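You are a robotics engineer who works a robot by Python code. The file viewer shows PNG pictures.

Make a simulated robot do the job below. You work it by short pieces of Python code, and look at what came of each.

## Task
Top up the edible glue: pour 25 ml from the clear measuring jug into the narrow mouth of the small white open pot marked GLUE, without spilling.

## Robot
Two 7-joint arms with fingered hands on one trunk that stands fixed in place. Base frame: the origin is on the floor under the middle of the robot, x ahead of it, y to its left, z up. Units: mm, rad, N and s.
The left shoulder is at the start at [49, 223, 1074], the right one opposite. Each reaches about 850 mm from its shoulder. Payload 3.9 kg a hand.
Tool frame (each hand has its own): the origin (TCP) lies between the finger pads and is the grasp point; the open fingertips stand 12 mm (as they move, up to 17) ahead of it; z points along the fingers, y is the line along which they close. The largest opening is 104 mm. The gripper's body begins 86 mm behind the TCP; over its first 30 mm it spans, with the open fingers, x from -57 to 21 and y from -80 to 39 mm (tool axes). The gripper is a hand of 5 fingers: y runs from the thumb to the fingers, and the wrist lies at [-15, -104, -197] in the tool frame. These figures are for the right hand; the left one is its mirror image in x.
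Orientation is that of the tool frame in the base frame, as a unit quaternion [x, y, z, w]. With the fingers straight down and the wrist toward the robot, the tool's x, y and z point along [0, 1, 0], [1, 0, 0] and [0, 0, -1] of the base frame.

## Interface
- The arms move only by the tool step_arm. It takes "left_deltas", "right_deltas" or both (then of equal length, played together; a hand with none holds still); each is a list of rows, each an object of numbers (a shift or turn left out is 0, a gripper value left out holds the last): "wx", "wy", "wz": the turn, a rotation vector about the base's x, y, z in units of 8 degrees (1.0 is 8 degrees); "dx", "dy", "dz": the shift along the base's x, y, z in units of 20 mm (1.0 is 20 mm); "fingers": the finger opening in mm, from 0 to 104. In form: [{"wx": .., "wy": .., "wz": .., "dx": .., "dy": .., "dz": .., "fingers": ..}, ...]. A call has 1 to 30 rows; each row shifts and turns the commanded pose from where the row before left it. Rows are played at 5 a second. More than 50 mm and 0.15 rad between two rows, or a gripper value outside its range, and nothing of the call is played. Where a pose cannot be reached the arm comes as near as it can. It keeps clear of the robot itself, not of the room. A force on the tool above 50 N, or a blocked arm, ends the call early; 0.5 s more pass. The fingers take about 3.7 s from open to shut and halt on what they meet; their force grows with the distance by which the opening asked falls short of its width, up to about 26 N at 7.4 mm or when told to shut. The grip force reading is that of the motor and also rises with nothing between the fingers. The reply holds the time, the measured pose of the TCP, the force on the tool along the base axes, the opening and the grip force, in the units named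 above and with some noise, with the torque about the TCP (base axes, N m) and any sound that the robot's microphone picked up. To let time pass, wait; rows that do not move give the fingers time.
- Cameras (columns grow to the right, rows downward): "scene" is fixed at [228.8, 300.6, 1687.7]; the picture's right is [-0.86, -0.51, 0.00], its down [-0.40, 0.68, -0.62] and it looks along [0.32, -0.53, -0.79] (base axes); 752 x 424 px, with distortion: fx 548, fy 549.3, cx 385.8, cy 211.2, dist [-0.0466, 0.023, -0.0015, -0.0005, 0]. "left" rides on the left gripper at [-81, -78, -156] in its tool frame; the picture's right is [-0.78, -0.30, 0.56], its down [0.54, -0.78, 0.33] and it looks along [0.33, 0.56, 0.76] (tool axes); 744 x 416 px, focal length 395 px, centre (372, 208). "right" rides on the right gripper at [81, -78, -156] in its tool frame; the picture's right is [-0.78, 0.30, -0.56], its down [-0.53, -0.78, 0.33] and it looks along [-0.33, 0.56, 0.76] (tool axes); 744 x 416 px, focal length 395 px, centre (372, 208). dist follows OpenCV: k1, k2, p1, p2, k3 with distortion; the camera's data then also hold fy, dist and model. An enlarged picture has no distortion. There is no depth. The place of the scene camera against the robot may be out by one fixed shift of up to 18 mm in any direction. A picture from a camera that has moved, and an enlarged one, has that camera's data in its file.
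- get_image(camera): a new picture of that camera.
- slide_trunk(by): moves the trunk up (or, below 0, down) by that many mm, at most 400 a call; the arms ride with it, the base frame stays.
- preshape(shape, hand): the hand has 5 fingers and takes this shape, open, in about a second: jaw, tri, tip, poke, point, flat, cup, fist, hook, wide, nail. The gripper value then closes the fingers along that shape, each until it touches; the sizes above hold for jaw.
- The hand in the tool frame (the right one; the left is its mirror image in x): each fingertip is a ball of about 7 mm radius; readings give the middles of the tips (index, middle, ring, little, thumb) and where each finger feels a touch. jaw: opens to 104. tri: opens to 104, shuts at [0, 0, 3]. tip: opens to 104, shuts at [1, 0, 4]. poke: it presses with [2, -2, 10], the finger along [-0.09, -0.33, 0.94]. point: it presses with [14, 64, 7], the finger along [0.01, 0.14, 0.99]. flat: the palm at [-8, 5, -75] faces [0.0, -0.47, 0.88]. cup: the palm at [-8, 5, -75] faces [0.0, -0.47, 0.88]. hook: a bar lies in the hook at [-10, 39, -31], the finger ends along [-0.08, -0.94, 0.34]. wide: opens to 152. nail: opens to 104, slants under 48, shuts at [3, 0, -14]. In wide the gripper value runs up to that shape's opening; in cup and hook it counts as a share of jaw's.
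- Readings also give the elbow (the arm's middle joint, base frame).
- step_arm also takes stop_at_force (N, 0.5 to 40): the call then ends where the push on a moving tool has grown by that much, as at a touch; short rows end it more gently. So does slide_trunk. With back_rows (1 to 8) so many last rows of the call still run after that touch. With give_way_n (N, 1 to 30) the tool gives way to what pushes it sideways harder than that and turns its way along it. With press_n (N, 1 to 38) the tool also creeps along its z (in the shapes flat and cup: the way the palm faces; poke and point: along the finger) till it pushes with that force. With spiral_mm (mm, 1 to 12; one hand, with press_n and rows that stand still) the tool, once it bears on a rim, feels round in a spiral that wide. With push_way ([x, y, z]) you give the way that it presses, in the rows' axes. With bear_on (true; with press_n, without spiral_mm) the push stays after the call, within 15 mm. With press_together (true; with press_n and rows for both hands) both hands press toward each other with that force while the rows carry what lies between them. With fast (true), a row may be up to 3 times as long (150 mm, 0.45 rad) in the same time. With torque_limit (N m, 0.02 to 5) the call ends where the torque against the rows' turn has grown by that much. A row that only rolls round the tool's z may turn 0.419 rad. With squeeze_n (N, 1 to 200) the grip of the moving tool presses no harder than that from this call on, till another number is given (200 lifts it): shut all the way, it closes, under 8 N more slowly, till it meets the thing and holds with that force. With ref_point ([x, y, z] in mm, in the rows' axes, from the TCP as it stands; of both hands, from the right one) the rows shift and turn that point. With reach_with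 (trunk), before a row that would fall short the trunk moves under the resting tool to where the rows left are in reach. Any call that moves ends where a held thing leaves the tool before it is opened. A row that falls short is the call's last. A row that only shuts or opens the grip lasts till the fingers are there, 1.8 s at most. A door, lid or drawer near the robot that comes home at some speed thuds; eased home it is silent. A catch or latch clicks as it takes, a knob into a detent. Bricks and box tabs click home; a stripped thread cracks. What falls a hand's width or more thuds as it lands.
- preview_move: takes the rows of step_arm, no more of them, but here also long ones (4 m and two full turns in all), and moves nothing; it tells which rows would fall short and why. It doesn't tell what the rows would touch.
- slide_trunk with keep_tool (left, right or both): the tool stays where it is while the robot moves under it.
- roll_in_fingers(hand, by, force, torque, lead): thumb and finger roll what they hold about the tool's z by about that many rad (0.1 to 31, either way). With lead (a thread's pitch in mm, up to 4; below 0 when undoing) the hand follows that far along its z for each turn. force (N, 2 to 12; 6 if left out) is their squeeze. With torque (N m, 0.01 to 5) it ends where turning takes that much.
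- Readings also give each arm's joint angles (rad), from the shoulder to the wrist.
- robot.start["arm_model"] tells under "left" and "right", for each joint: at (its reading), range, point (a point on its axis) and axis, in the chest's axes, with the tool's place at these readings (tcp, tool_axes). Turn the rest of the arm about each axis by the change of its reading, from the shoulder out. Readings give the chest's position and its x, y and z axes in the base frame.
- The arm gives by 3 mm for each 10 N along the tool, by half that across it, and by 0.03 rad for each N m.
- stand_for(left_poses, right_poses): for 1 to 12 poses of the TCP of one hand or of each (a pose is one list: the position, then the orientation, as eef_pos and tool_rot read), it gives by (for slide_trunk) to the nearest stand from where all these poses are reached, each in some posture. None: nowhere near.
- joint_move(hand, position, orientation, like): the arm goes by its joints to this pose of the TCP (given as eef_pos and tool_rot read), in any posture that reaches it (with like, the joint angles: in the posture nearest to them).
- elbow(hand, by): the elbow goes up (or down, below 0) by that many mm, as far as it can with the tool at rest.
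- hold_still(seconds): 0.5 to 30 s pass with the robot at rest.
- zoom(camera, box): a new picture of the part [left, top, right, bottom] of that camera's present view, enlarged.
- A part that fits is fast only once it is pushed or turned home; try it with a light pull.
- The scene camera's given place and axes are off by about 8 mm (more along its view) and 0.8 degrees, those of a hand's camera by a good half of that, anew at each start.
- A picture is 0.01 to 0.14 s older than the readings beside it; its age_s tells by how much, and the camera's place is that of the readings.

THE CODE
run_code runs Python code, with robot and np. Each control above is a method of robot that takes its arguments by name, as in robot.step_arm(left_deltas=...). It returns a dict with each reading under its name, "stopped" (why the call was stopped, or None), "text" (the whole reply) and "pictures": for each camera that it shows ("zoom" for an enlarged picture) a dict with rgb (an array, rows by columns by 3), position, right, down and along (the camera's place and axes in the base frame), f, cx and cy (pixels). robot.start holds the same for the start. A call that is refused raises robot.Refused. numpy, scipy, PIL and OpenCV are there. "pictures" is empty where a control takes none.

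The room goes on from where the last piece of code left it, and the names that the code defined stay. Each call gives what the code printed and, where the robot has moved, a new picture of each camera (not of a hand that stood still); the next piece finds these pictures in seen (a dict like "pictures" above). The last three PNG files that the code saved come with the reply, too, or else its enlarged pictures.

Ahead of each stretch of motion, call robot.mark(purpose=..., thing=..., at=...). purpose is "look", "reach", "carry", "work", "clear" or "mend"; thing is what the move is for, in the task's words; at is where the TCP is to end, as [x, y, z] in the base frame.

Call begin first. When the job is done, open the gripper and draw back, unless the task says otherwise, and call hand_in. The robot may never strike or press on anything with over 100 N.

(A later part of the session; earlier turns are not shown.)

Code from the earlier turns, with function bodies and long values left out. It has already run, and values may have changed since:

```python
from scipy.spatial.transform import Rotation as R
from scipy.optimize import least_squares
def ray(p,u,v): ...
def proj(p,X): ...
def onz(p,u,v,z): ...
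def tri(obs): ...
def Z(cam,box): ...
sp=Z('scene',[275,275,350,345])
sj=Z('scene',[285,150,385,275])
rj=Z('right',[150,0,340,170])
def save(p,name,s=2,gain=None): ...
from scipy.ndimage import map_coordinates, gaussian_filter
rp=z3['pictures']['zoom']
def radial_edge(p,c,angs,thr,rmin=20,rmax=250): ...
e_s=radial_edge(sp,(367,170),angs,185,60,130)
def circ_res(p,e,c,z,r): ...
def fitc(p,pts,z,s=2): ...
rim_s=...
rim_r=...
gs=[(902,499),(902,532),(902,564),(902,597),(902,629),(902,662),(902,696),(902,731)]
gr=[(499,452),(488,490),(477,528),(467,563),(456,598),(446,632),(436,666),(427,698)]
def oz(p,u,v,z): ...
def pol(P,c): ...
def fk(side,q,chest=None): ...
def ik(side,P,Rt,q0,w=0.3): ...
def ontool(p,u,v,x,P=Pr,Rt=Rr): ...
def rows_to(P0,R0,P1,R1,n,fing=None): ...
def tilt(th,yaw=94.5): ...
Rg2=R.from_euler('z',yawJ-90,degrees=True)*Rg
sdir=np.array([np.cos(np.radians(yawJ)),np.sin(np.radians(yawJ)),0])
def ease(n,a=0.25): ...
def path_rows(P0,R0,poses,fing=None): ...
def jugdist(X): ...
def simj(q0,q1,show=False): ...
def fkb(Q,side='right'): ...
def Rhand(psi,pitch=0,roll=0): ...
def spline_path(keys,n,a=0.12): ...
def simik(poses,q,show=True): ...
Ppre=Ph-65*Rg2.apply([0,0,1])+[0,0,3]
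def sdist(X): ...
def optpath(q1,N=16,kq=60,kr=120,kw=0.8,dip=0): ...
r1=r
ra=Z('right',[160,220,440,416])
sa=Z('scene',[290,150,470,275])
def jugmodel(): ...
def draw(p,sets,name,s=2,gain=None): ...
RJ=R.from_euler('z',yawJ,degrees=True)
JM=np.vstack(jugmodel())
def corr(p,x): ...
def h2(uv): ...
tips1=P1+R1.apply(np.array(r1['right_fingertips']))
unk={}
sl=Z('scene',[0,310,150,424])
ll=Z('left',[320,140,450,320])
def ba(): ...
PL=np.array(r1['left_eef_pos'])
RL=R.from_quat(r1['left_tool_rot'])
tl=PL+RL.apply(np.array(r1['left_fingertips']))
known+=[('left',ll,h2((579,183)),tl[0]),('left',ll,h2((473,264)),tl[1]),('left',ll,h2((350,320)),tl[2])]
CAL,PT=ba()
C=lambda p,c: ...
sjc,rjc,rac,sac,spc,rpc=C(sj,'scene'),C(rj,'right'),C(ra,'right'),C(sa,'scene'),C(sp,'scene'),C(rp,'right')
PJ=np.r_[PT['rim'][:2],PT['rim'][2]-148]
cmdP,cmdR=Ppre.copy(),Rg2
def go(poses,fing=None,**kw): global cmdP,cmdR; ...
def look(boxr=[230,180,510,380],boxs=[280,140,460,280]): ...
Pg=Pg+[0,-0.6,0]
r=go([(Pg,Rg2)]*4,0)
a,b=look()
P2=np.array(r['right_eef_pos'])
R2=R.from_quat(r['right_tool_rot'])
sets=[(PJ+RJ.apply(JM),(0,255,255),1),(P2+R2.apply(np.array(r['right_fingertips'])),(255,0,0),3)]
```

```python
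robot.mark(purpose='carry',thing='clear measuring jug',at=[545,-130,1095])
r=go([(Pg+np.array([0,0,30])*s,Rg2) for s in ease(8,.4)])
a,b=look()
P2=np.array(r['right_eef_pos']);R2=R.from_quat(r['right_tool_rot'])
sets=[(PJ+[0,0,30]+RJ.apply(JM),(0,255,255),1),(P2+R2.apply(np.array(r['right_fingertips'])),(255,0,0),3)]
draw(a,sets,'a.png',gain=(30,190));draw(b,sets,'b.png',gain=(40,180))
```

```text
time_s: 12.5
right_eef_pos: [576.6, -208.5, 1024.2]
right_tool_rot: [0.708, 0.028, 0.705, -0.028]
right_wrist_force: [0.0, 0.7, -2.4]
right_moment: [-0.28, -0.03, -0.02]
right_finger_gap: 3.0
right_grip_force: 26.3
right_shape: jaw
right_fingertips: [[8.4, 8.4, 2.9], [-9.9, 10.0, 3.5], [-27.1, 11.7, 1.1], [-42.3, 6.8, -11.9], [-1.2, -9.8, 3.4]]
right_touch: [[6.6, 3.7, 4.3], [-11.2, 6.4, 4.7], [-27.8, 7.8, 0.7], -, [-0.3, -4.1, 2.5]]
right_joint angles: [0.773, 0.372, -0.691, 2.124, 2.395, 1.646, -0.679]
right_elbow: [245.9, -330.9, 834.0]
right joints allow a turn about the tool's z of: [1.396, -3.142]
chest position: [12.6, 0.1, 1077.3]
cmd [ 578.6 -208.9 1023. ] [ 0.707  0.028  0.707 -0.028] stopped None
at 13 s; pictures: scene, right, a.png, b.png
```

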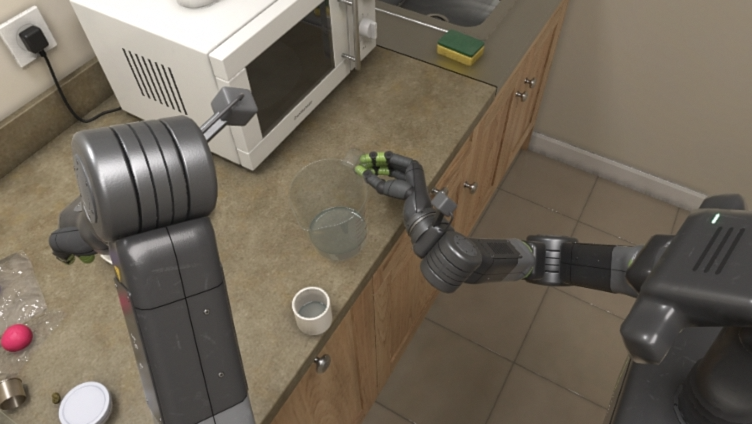

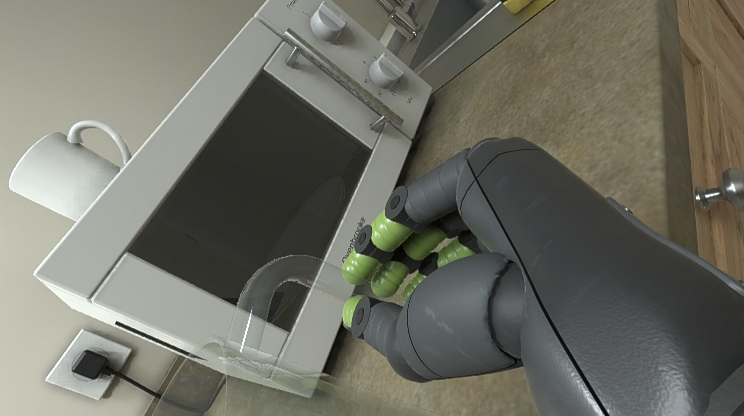

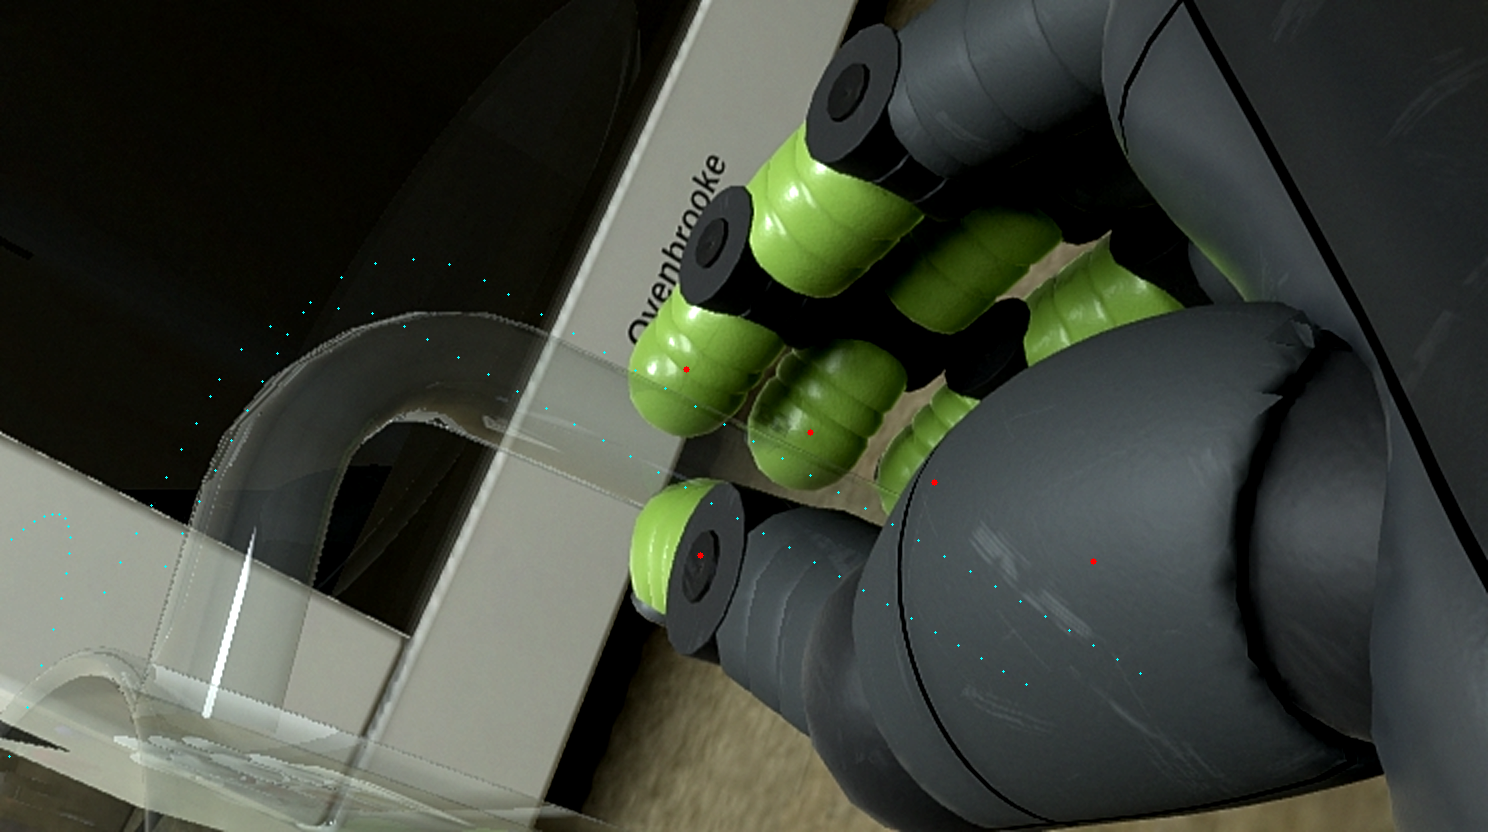

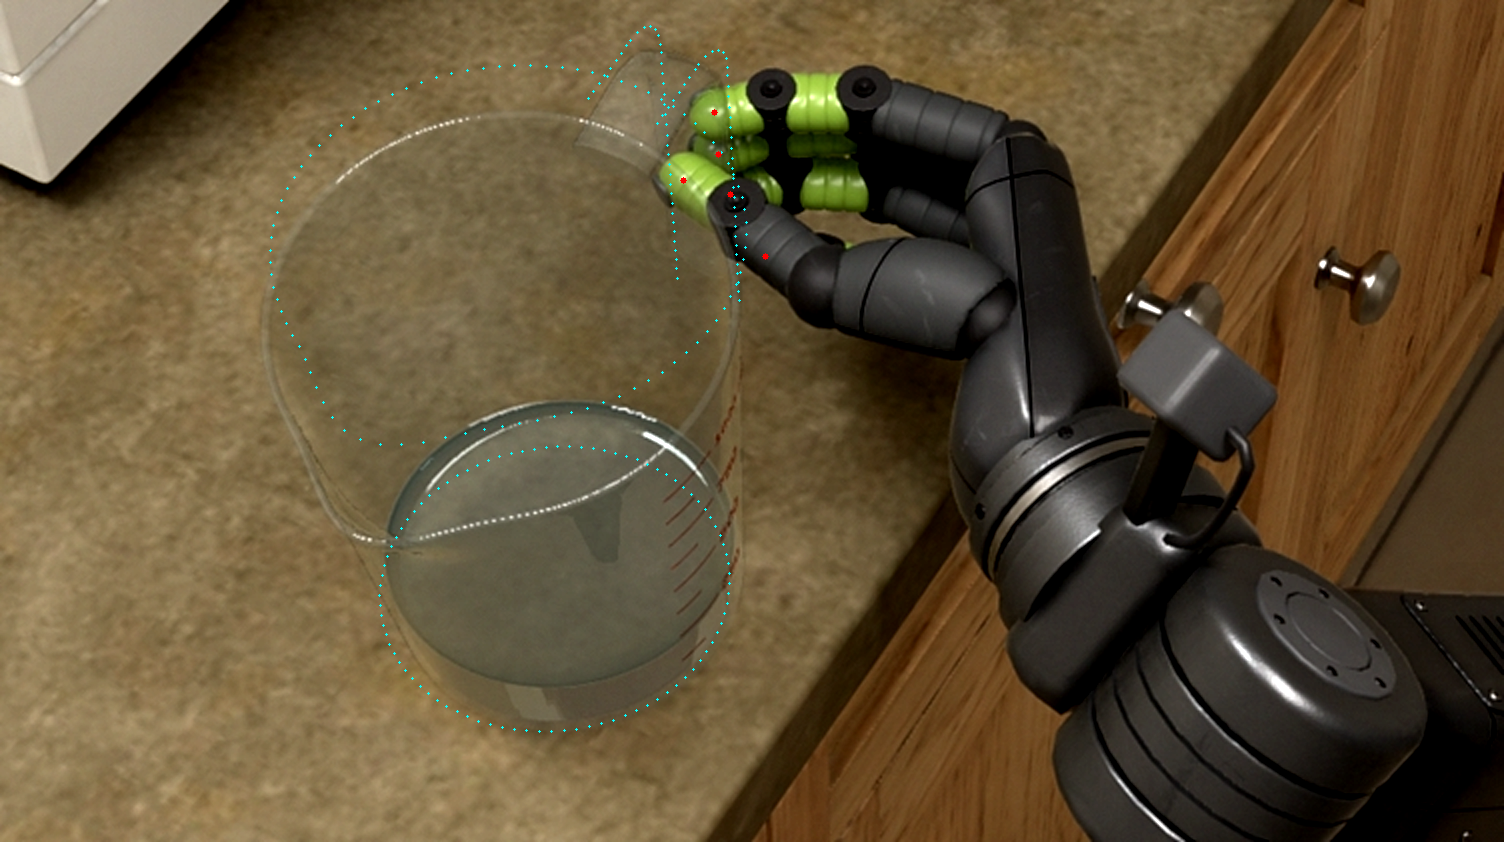

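```python
O0=PT['rim'].copy()
G=np.array([RJ.inv().apply(tri([(sjc,*h2(u)),(rjc,*h2(v))])[0]-O0) for u,v in zip(gs,gr)]);print(G.round(1),np.hypot(G[:,0],G[:,1]).round(1))
aa=np.radians(np.arange(-180,180.01,0.5));rr=58.1+11.9*np.exp(-(np.degrees(aa)/18)**2)
RIM=np.c_[rr*np.cos(aa),rr*np.sin(aa),aa*0];LIP=np.array([70,0,0.])
GP=RJ.inv().apply(np.array([580.4,-207.7,994.5])-O0)
a4=aa[::8];hh=[(-x,-13) for x in np.arange(57,76,3)]+[(-76-18*np.sin(t),-31+18*np.cos(t)) for t in np.linspace(0,np.pi/2,7)]+[(-94,z) for z in np.arange(-34,-116,-4)]
JM2=np.vstack([RIM[::8],np.c_[50*np.cos(a4),50*np.sin(a4),a4*0-139],[(x,s*10,z) for x,z in hh for s in(-1,1)]])
def fitjug(obs,O,Rj,grip,wg=1/1.5):
    # obs: list of (cam, rim pts(2x), {grad idx: uv(2x)})
    def f(x):
        Rx=R.from_rotvec(x[3:])*Rj;Ox=O+x[:3];o=[]
        for p,rp_,g in obs:
            k=((Ox-p['position'])@p['along'])/p['f']/0.4
            c=proj(p,Ox+Rx.apply(RIM))
            for uv in rp_:
                uv=h2(uv);i=min(np.argmin(((c-uv)**2).sum(1)),len(c)-2);t=c[i+1]-c[i];t/=np.linalg.norm(t);d=uv-c[i];o.append([k*(t[0]*d[1]-t[1]*d[0])])
            for i,uv in g.items(): o.append(k*(proj(p,Ox+Rx.apply(G[i]))[0]-h2(uv)))
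        o.append(wg*(Ox+Rx.apply(GP)-grip));return np.concatenate(o)
    s=least_squares(f,np.zeros(6),x_scale=[1,1,1,.01,.01,.01],loss='soft_l1');Rx=R.from_rotvec(s.x[3:])*Rj;Ox=O+s.x[:3]
    print('res',s.fun.round(1));print('O',Ox.round(1),'yaw,tilt,roll',Rx.as_euler('ZYX',degrees=True).round(1),'ZYZ',Rx.as_euler('ZYZ',degrees=True).round(1),'lip',(Ox+Rx.apply(LIP)).round(1),'low',(Ox+Rx.apply(JM2))[:,2].min().round(1))
    return Ox,Rx
def gripof(r): return np.array(r['right_eef_pos'])+R.from_quat(r['right_tool_rot']).apply([0,0.5,2.5])
O1,RJ1=fitjug([(b,[(263,320),(285,240),(340,180),(400,141),(470,119),(590,121),(737,300),(715,385),(665,448),(600,491),(500,519),(420,537),(360,537),(320,490),(280,405)],{0:(665,501),1:(667,524),2:(669,546),3:(672,569),4:(675,591),5:(678,614),6:(681,637),7:(684,661)})],O0+[0,0,20],tilt(8)*RJ,gripof(r))
# volume model
gx,gy,gz=np.meshgrid(np.arange(-58,71,1.)+.37,np.arange(0.5,58,1.),np.arange(-140,0,1.)+.5,indexing='ij')
def inner(zsp):
    rin=56.8+gz*0.067+11.9*np.exp(-(np.degrees(np.arctan2(gy,gx))/18)**2)*np.clip(1+gz/zsp,0,1)**2
    return np.hypot(gx,gy)<rin
m=inner(40);X,Zz=gx[m],gz[m]
print([round(2*(Zz<g[2]).sum()/1000) for g in G],2*(Zz<PT['water'][2]-O0[2]).sum()/1000)
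def cap(th,lip=68.7): t=np.radians(th);return 2*((-(X-lip)*np.sin(t)+Zz*np.cos(t))<0).sum()/1000
for th in range(60,78,2): print(th,round(cap(th)),round(cap(th,56.8)))
```

```text
[[  21.6   54.3  -22.2]
 [  21.3   53.3  -35.3]
 [  20.8   52.4  -48.8]
 [  20.4   51.4  -62.7]
 [  20.1   50.5  -76.8]
 [  19.6   49.5  -91.6]
 [  19.2   48.4 -107.4]
 [  18.8   47.2 -123.8]] [58.4 57.4 56.4 55.3 54.3 53.2 52.1 50.8]
res [ 1.6  2.5 -0.5 -0.7 -1.1  0.4 -0.   0.3  0.4  0.7  0.1 -1.  -0.5 -1.3
  0.9 -0.3  0.   0.  -0.1  0.6  0.2  0.2 -0.1  0.2  0.2  0.   0.  -0.1
  0.3 -0.5 -0.   0.3  1.5 -0.5]
O [ 570.7 -104.8 1070.3] yaw,tilt,roll [94.   8.7 -1.5] ZYZ [103.7   8.8  -9.6] lip [ 565.8  -35.7 1059.7] low 925.3
[981, 857, 729, 605, 486, 363, 244, 116] 122.998
60 245 377
62 206 335
64 170 295
66 137 257
68 107 220
70 80 186
72 56 153
74 36 123
76 19 95
at 13 s; pictures: none, as the robot has not moved
```

```python
POT=PT['pot'].copy();OFF=np.array([-1.3,1.2,1.5])
def hand_for(lip,th,sag):
    Rh=tilt(th-sag)*Rg2;Rj=tilt(th)*RJ
    return np.array(lip)-Rj.apply(LIP-GP)-Rh.apply([0,.5,2.5])-OFF,Rh
lip0=cmdP+OFF+cmdR.apply([0,.5,2.5])+(tilt(8.7)*RJ).apply(LIP-GP);print(lip0)
poses=[]
for s in ease(24,.35):
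    th=8.7+(55-8.7)*s;sag=8.7-4.2*s**1.5;t=np.radians(th)
    low=lip0[2]-135.4+(941-(lip0[2]-135.4))*(1-(1-s)**3)
    lip=lip0+(POT-12*sdir-lip0)*s;lip[2]=low-20*np.sin(t)+140*np.cos(t)
    poses.append(hand_for(lip,th,sag))
    Rj=tilt(th)*RJ;Ox=lip-Rj.apply(LIP)
    ring=Rj.inv().apply(POT+28*np.c_[np.cos(a4),np.sin(a4),0*a4]-Ox)
    if len(poses)%4==0: print(round(th),lip.round(),poses[-1][0].round(),'gap to pot',(np.hypot(ring[:,0],ring[:,1])-59.5-0.067*ring[:,2]).min().round())
print(robot.preview_move(right_deltas=path_rows(cmdP,cmdR,poses+[hand_for(POT-7*sdir+[0,0,12],66,2),hand_for(POT-7*sdir+[0,0,12],78,0)]))['text'][:100])
```

```text
[ 566.35442783  -37.11456083 1060.82282441]
12 [ 564.  -34. 1061.] [ 576. -208. 1032.] gap to pot 67.0
20 [ 557.  -26. 1059.] [ 570. -202. 1055.] gap to pot 68.0
32 [ 548.  -15. 1047.] [ 560. -187. 1080.] gap to pot 65.0
44 [ 538.   -3. 1028.] [ 550. -165. 1095.] gap to pot 53.0
52 [ 532.    5. 1011.] [ 542. -145. 1101.] gap to pot 40.0
55 [ 529.    8. 1005.] [ 540. -138. 1102.] gap to pot 35.0
every row is in reach
right fingertips at the last pose, as now bent (base frame): [[536.0, -76.0, 1
at 13 s; pictures: scene
```

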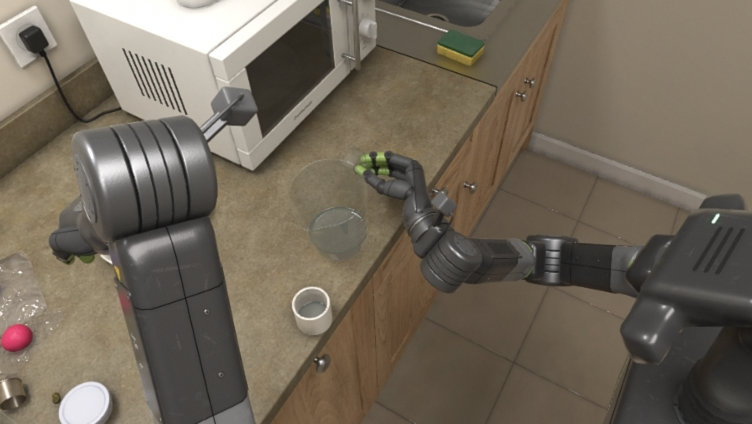

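```python
robot.mark(purpose='carry',thing='clear measuring jug',at=poses[-1][0].tolist())
r=go(poses)
b=C(Z('scene',[260,190,400,340]),'scene');print(r.get('right_touch'))
save(b,'a.png',2,(40,190))
potring=POT+24.7*np.c_[np.cos(a4),np.sin(a4),0*a4]
b2=C(Z('scene',[250,150,400,340]),'scene')
draw(b2,[(Ox+Rj.apply(JM2),(0,255,255),1),(potring,(255,0,0),1)],'b.png',gain=(40,190))
```

```text
time_s: 17.6
right_eef_pos: [538.6, -136.8, 1104.7]
right_tool_rot: [0.627, 0.325, 0.651, 0.277]
right_wrist_force: [0.5, -0.1, -2.1]
right_moment: [-0.09, -0.01, 0.0]
right_finger_gap: 4.1
right_grip_force: 26.0
right_shape: jaw
right_fingertips: [[5.5, 9.4, 2.9], [-9.9, 10.0, 3.5], [-27.0, 9.7, -1.3], [-42.3, 6.8, -11.9], [1.6, -8.4, 2.6]]
right_touch: [[5.5, 5.8, 4.0], [-9.4, 4.6, 4.3], [-26.7, 4.0, -1.3], -, [1.3, -4.0, 2.3]]
right_joint angles: [1.0, 0.51, -1.026, 2.218, 2.169, 1.55, -1.276]
right_elbow: [278.9, -366.0, 889.7]
right joints allow a turn about the tool's z of: [1.745, -2.094]
chest position: [12.4, 0.0, 1077.8]
cmd [ 539.6 -137.5 1101.9] [0.627 0.327 0.651 0.276] stopped None
[[5.5, 5.8, 4.0], [-9.4, 4.6, 4.3], [-26.7, 4.0, -1.3], None, [1.3, -4.0, 2.3]]
at 18 s; pictures: scene, right, a.png, b.png
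```

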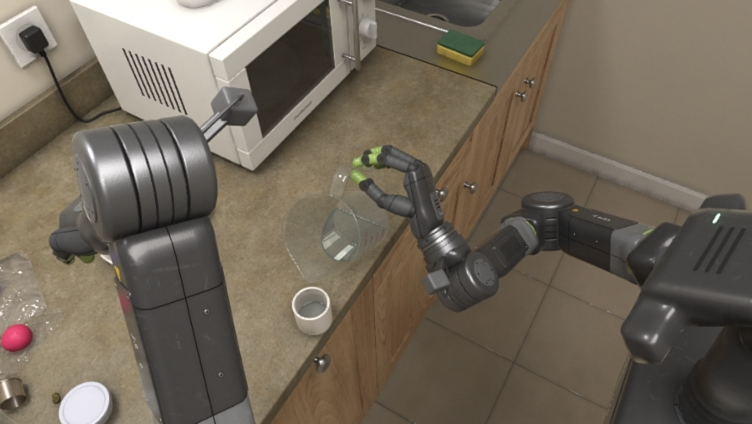

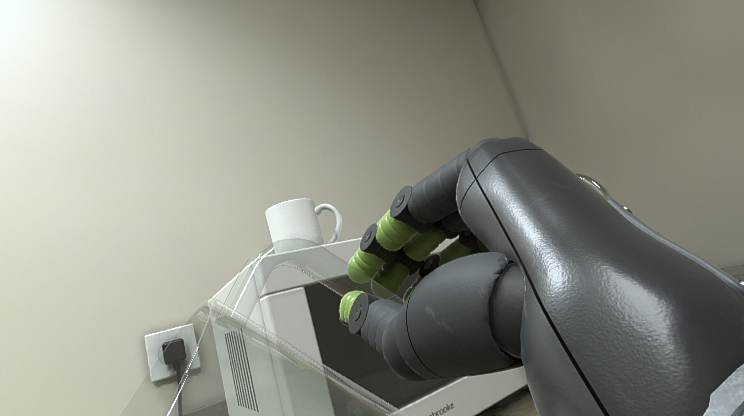

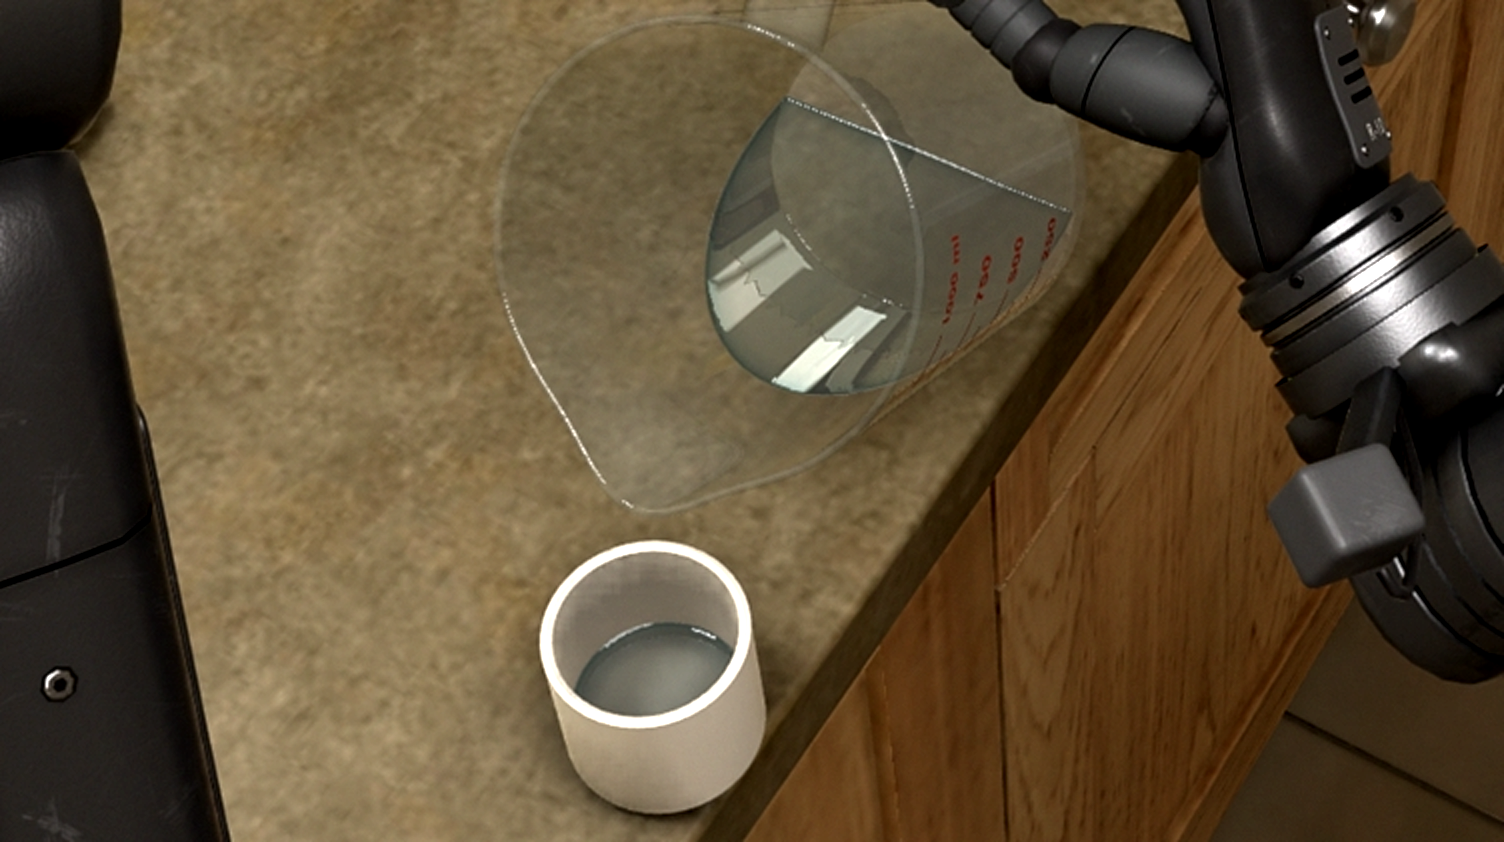

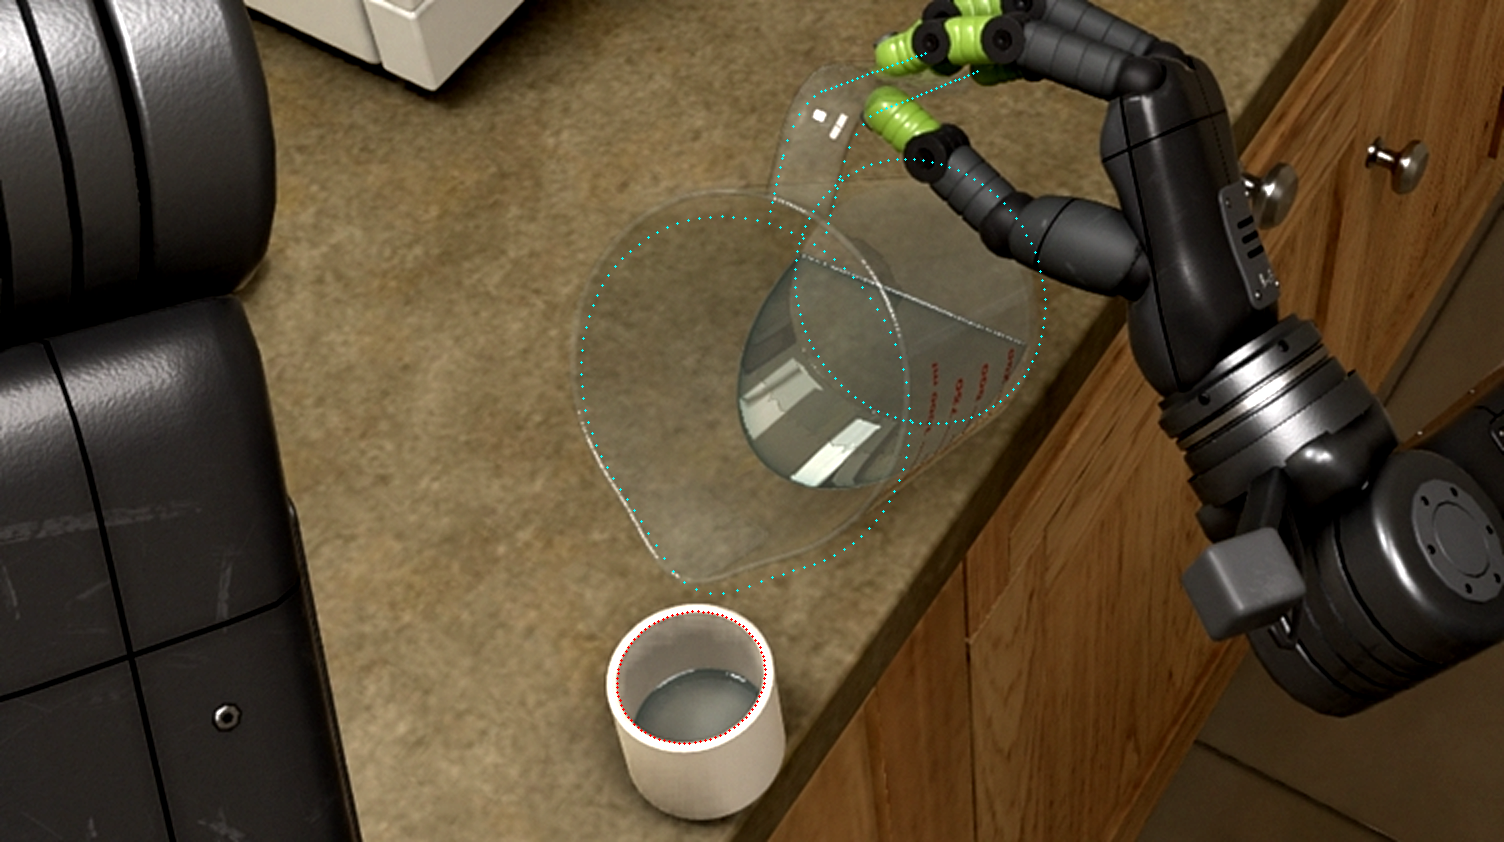

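```python
from scipy.optimize import brentq
def onwall(p,uv):
    o=RJ.inv().apply(p['position']-O0);d=RJ.inv().apply(ray(p,*h2(uv)))
    f=lambda t:np.hypot(*(o+d*t)[:2])-(60.0+0.0745*(o+d*t)[2])
    ts=np.arange(200,900,2.);i=np.argmax([f(t)<0 for t in ts]);return o+d*brentq(f,ts[i-1],ts[i])
G=np.vstack([G[:8],[onwall(rjc,uv) for uv in[(583,526),(555,594),(527,657),(501,718),(602,617),(569,678),(539,738)]]]);print(G[8:].round(1))
O2,RJ2=fitjug([(b,[(497,220),(510,150),(550,80),(610,35),(690,18),(750,26),(790,43),(840,80),(884,136),(910,195),(921,280),(905,370),(860,435),(800,470),(720,495),(650,511),(628,503),(603,480),(565,420),(530,360),(505,300)],{8:(941,336),9:(974,314),10:(1006,293),12:(984,280),13:(1016,260),14:(1049,239)})],Ox,Rj,gripof(r))
O2b,RJ2b=fitjug([(b,[(497,220),(510,150),(550,80),(610,35),(690,18),(750,26),(790,43),(840,80),(884,136),(910,195),(921,280),(905,370),(860,435),(800,470),(720,495),(650,511),(628,503),(603,480),(565,420),(530,360),(505,300)],{8:(941,336),9:(974,314),10:(1006,293),12:(984,280),13:(1016,260),14:(1049,239)})],Ox,Rj,gripof(r),wg=0.02)
def wlevel(O,Rj,V):
    n=Rj.inv().apply([0,0,1]);hh_=np.r_[gx[m]*n[0]+gy[m]*n[1]+gz[m]*n[2],gx[m]*n[0]-gy[m]*n[1]+gz[m]*n[2]]
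    return O[2]+np.partition(hh_,int(V*1000))[int(V*1000)]
def wline(O,Rj,zw):
    A,H=np.meshgrid(aa[::2],np.arange(-140,0,0.25));rr_=56.8+H*0.067+11.9*np.exp(-(np.degrees(A)/18)**2)*np.clip(1+H/40,0,1)**2
    W=O+Rj.apply(np.c_[(rr_*np.cos(A)).ravel(),(rr_*np.sin(A)).ravel(),H.ravel()]);W=W[np.abs(W[:,2]-zw)<0.04]
    bx,by=np.meshgrid(np.arange(-47,47,.1),np.arange(-46,47,3.));k=np.hypot(bx,by)<47.4
    B=O+Rj.apply(np.c_[bx[k],by[k],bx[k]*0-140]);return np.vstack([W,B[np.abs(B[:,2]-zw)<0.05]])
zw=wlevel(O2,RJ2,123);print(zw)
sets=[(O2+RJ2.apply(JM2),(0,255,255),1),(potring,(255,0,0),1),(wline(O2,RJ2,zw),(255,255,0),1)]
draw(b2,sets,'b.png',gain=(40,190))
a=C(Z('right',[120,200,480,416]),'right');draw(a,sets,'a.png',gain=(40,190))
```

```text
[[   4.3   58.1  -23. ]
 [   3.9   56.2  -49.3]
 [   3.8   54.1  -77.3]
 [   3.5   51.9 -107.6]
 [  -5.1   56.2  -48.1]
 [  -4.8   54.1  -76.5]
 [  -4.8   51.8 -107.5]]
res [-0.2  0.1  0.8  0.6 -0.3  0.2  0.1 -0.2 -0.4 -0.3 -0.2  3.   3.4  0.9
  0.2 -0.9 -1.8 -2.   0.  -0.   0.4  0.8  1.1  0.7 -0.6  0.9 -2.2 -0.4
  1.1 -0.3  0.3 -0.2 -1.1 -1.2 -1.6 -0. ]
O [ 532.6  -31.5 1074. ] yaw,tilt,roll [93.3 49.3 -0.4] ZYZ [93.9 49.3 -0.4] lip [ 530.    14.1 1021. ] low 945.6
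res [-0.2  0.1  0.8  0.6 -0.3  0.2  0.1 -0.2 -0.5 -0.3 -0.2  2.9  3.4  0.9
  0.4 -0.7 -1.6 -2.   0.1  0.1  0.5  0.8  1.4  0.7 -0.5  0.8 -2.1 -0.4
  1.3 -0.3  0.4 -0.2 -1.1 -0.  -0.   0. ]
O [ 532.6  -31.5 1074.1] yaw,tilt,roll [93.1 49.4 -0.6] ZYZ [93.9 49.4 -0.5] lip [ 530.2   14.  1020.9] low 945.6
987.6967115473209
at 18 s; pictures: b.png, a.png
```

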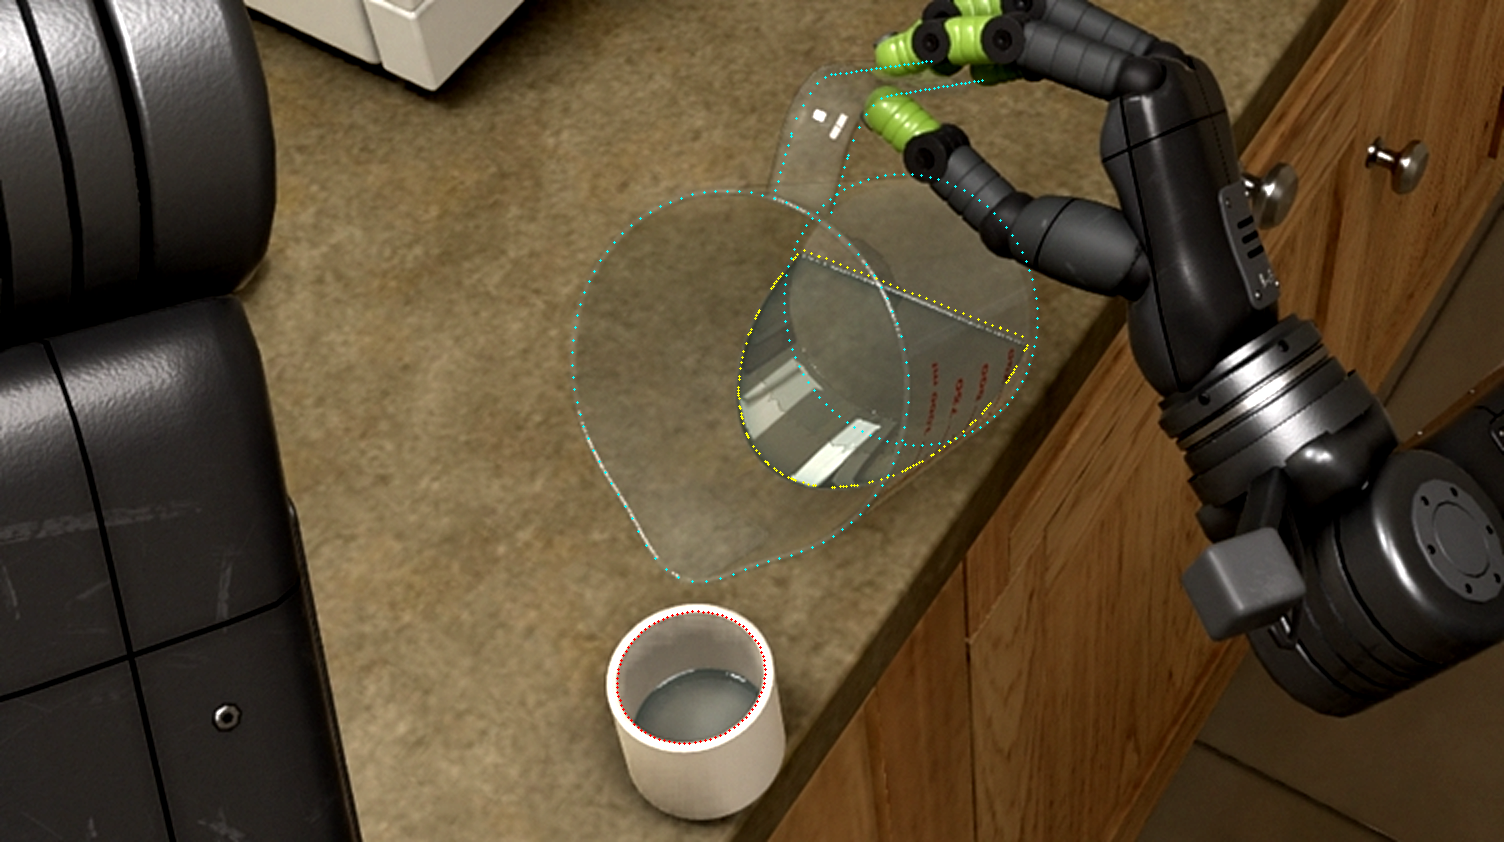

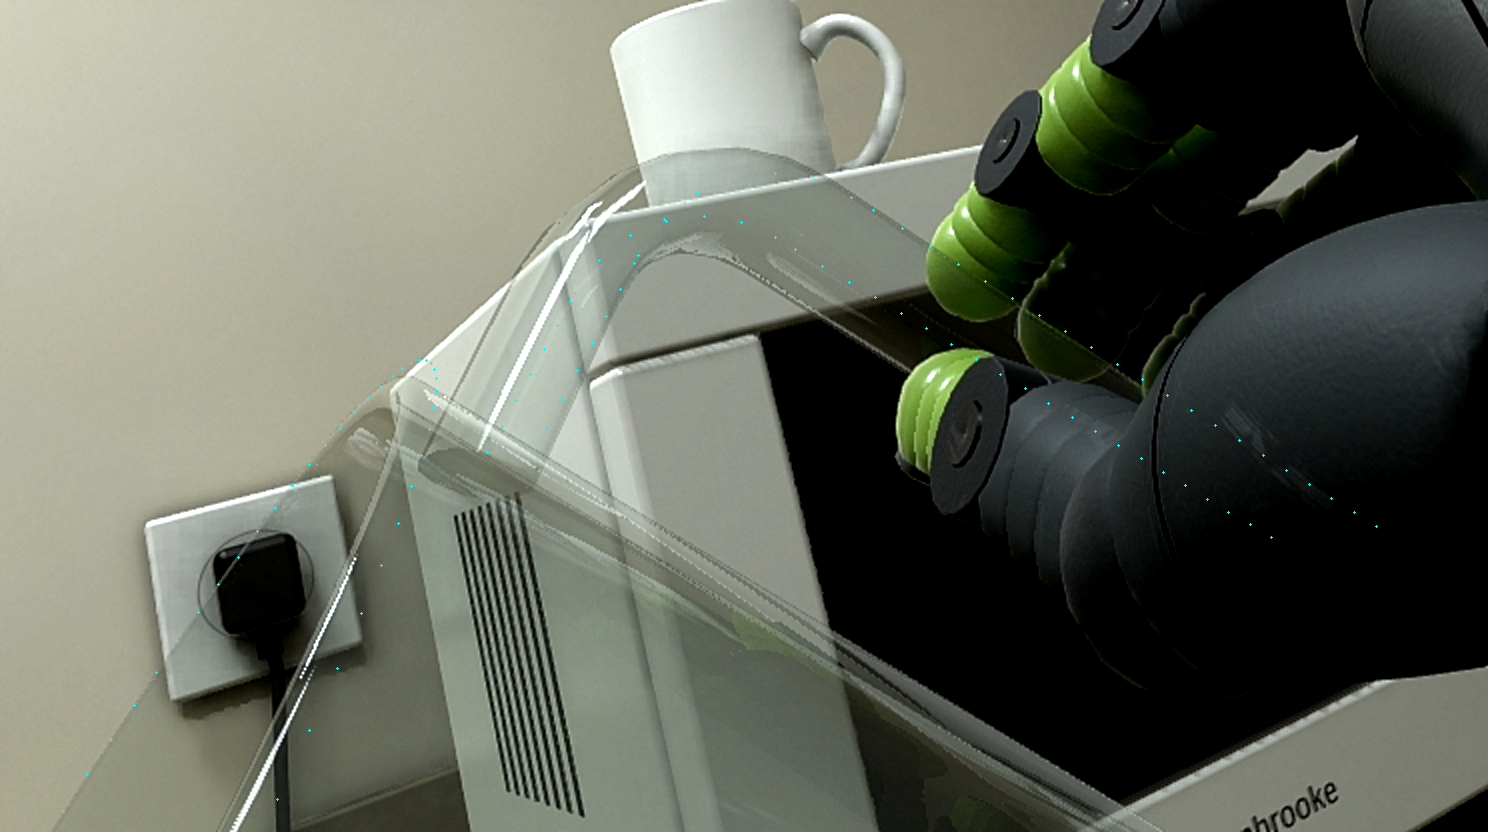

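```python
def level(p,angs=np.radians(np.arange(-100,5,2.)),show=False):
    im=gaussian_filter(p['rgb'].astype(float),(0.7,0.7,0));ch=(im[...,0]-0.5*(im[...,1]+im[...,2]))/(im.sum(2)/3+5)
    zs=np.arange(920,960,0.1);out=[]
    for a_ in angs:
        uv=proj(p,np.c_[zs*0+PC[0]+24.6*np.cos(a_),zs*0+PC[1]+24.6*np.sin(a_),zs])
        s=map_coordinates(ch,[uv[:,1],uv[:,0]],order=1);d=np.gradient(gaussian_filter(s,3));out.append(zs[np.argmax(d)])
    if show: print(np.round(out[::3],1))
    return float(np.median(out))
s_=least_squares(lambda x:circ_res(spc,e_s,x[:2],POT[2],x[2]),[528,20,25],loss='soft_l1',f_scale=.3);PC=s_.x;print(PC)
potbox=[275,265,350,340]
pp=C(Z('scene',potbox),'scene');L0=level(pp,show=True);print(L0,level(spc))
AREA=np.pi*24.6**2
# jug rigid in the hand from here, with a little more spring-back expected
Pc,Rc=cmdP.copy(),cmdR;lipc=O2+RJ2.apply(LIP)
def hand2(lip,dth,dsag):
    return np.array(lip)-tilt(dth).apply(lipc-Pc),tilt(dth-dsag)*Rc
tgt=POT-6*sdir+[0,0,16]
poses=[hand2(lipc+(tgt-lipc)*s,13.7*s,-0.7*s) for s in ease(14,.4)]
robot.mark(purpose='work',thing='pour from the clear measuring jug into the GLUE pot',at=poses[-1][0].tolist())
r=go(poses)
b=C(Z('scene',[260,190,400,340]),'scene');save(b,'a.png',2,(40,190))
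pp=C(Z('scene',potbox),'scene');print(level(pp,show=True));save(pp,'b.png',2,(40,210))
lz=C(Z('left',[660,260,744,370]),'left');save(lz,'c.png',2,(40,210))
```

```text
[528.68837432  19.85164387  24.66749766]
[926.8 927.  927.2 927.1 927.3 927.3 927.2 927.3 927.4 927.9 928.  928.
 928.3 928.2 928.  927.6 927.6 927.7]
927.6000000000017 927.7000000000018
time_s: 20.9
right_eef_pos: [536.9, -113.5, 1099.3]
right_tool_rot: [0.581, 0.402, 0.611, 0.358]
right_wrist_force: [-0.9, 0.4, -3.1]
right_moment: [-0.06, 0.02, -0.01]
right_finger_gap: 4.0
right_grip_force: 25.5
right_shape: jaw
right_fingertips: [[1.8, 10.2, 2.9], [-10.5, 9.1, 3.4], [-26.3, 7.5, -1.0], [-42.3, 6.8, -11.9], [1.6, -9.0, 2.5]]
right_touch: [[1.9, 6.1, 4.6], [-9.0, 5.3, 3.7], [-26.8, 0.9, -0.6], -, [-0.1, -3.5, 3.5]]
right_joint angles: [1.047, 0.555, -1.131, 2.206, 2.126, 1.47, -1.396]
right_elbow: [281.5, -378.6, 902.1]
right joints allow a turn about the tool's z of: [1.92, -1.745]
chest position: [13.1, -1.0, 1078.2]
cmd [ 536.7 -114.4 1097.5] [0.581 0.403 0.611 0.356] stopped None
[926.6 926.9 927.2 927.2 927.3 927.2 927.3 927.3 927.6 928.  928.2 928.2
 928.3 928.2 928.1 927.8 927.7 928.1]
927.6000000000017
at 21 s; pictures: scene, right, a.png, b.png, c.png
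```

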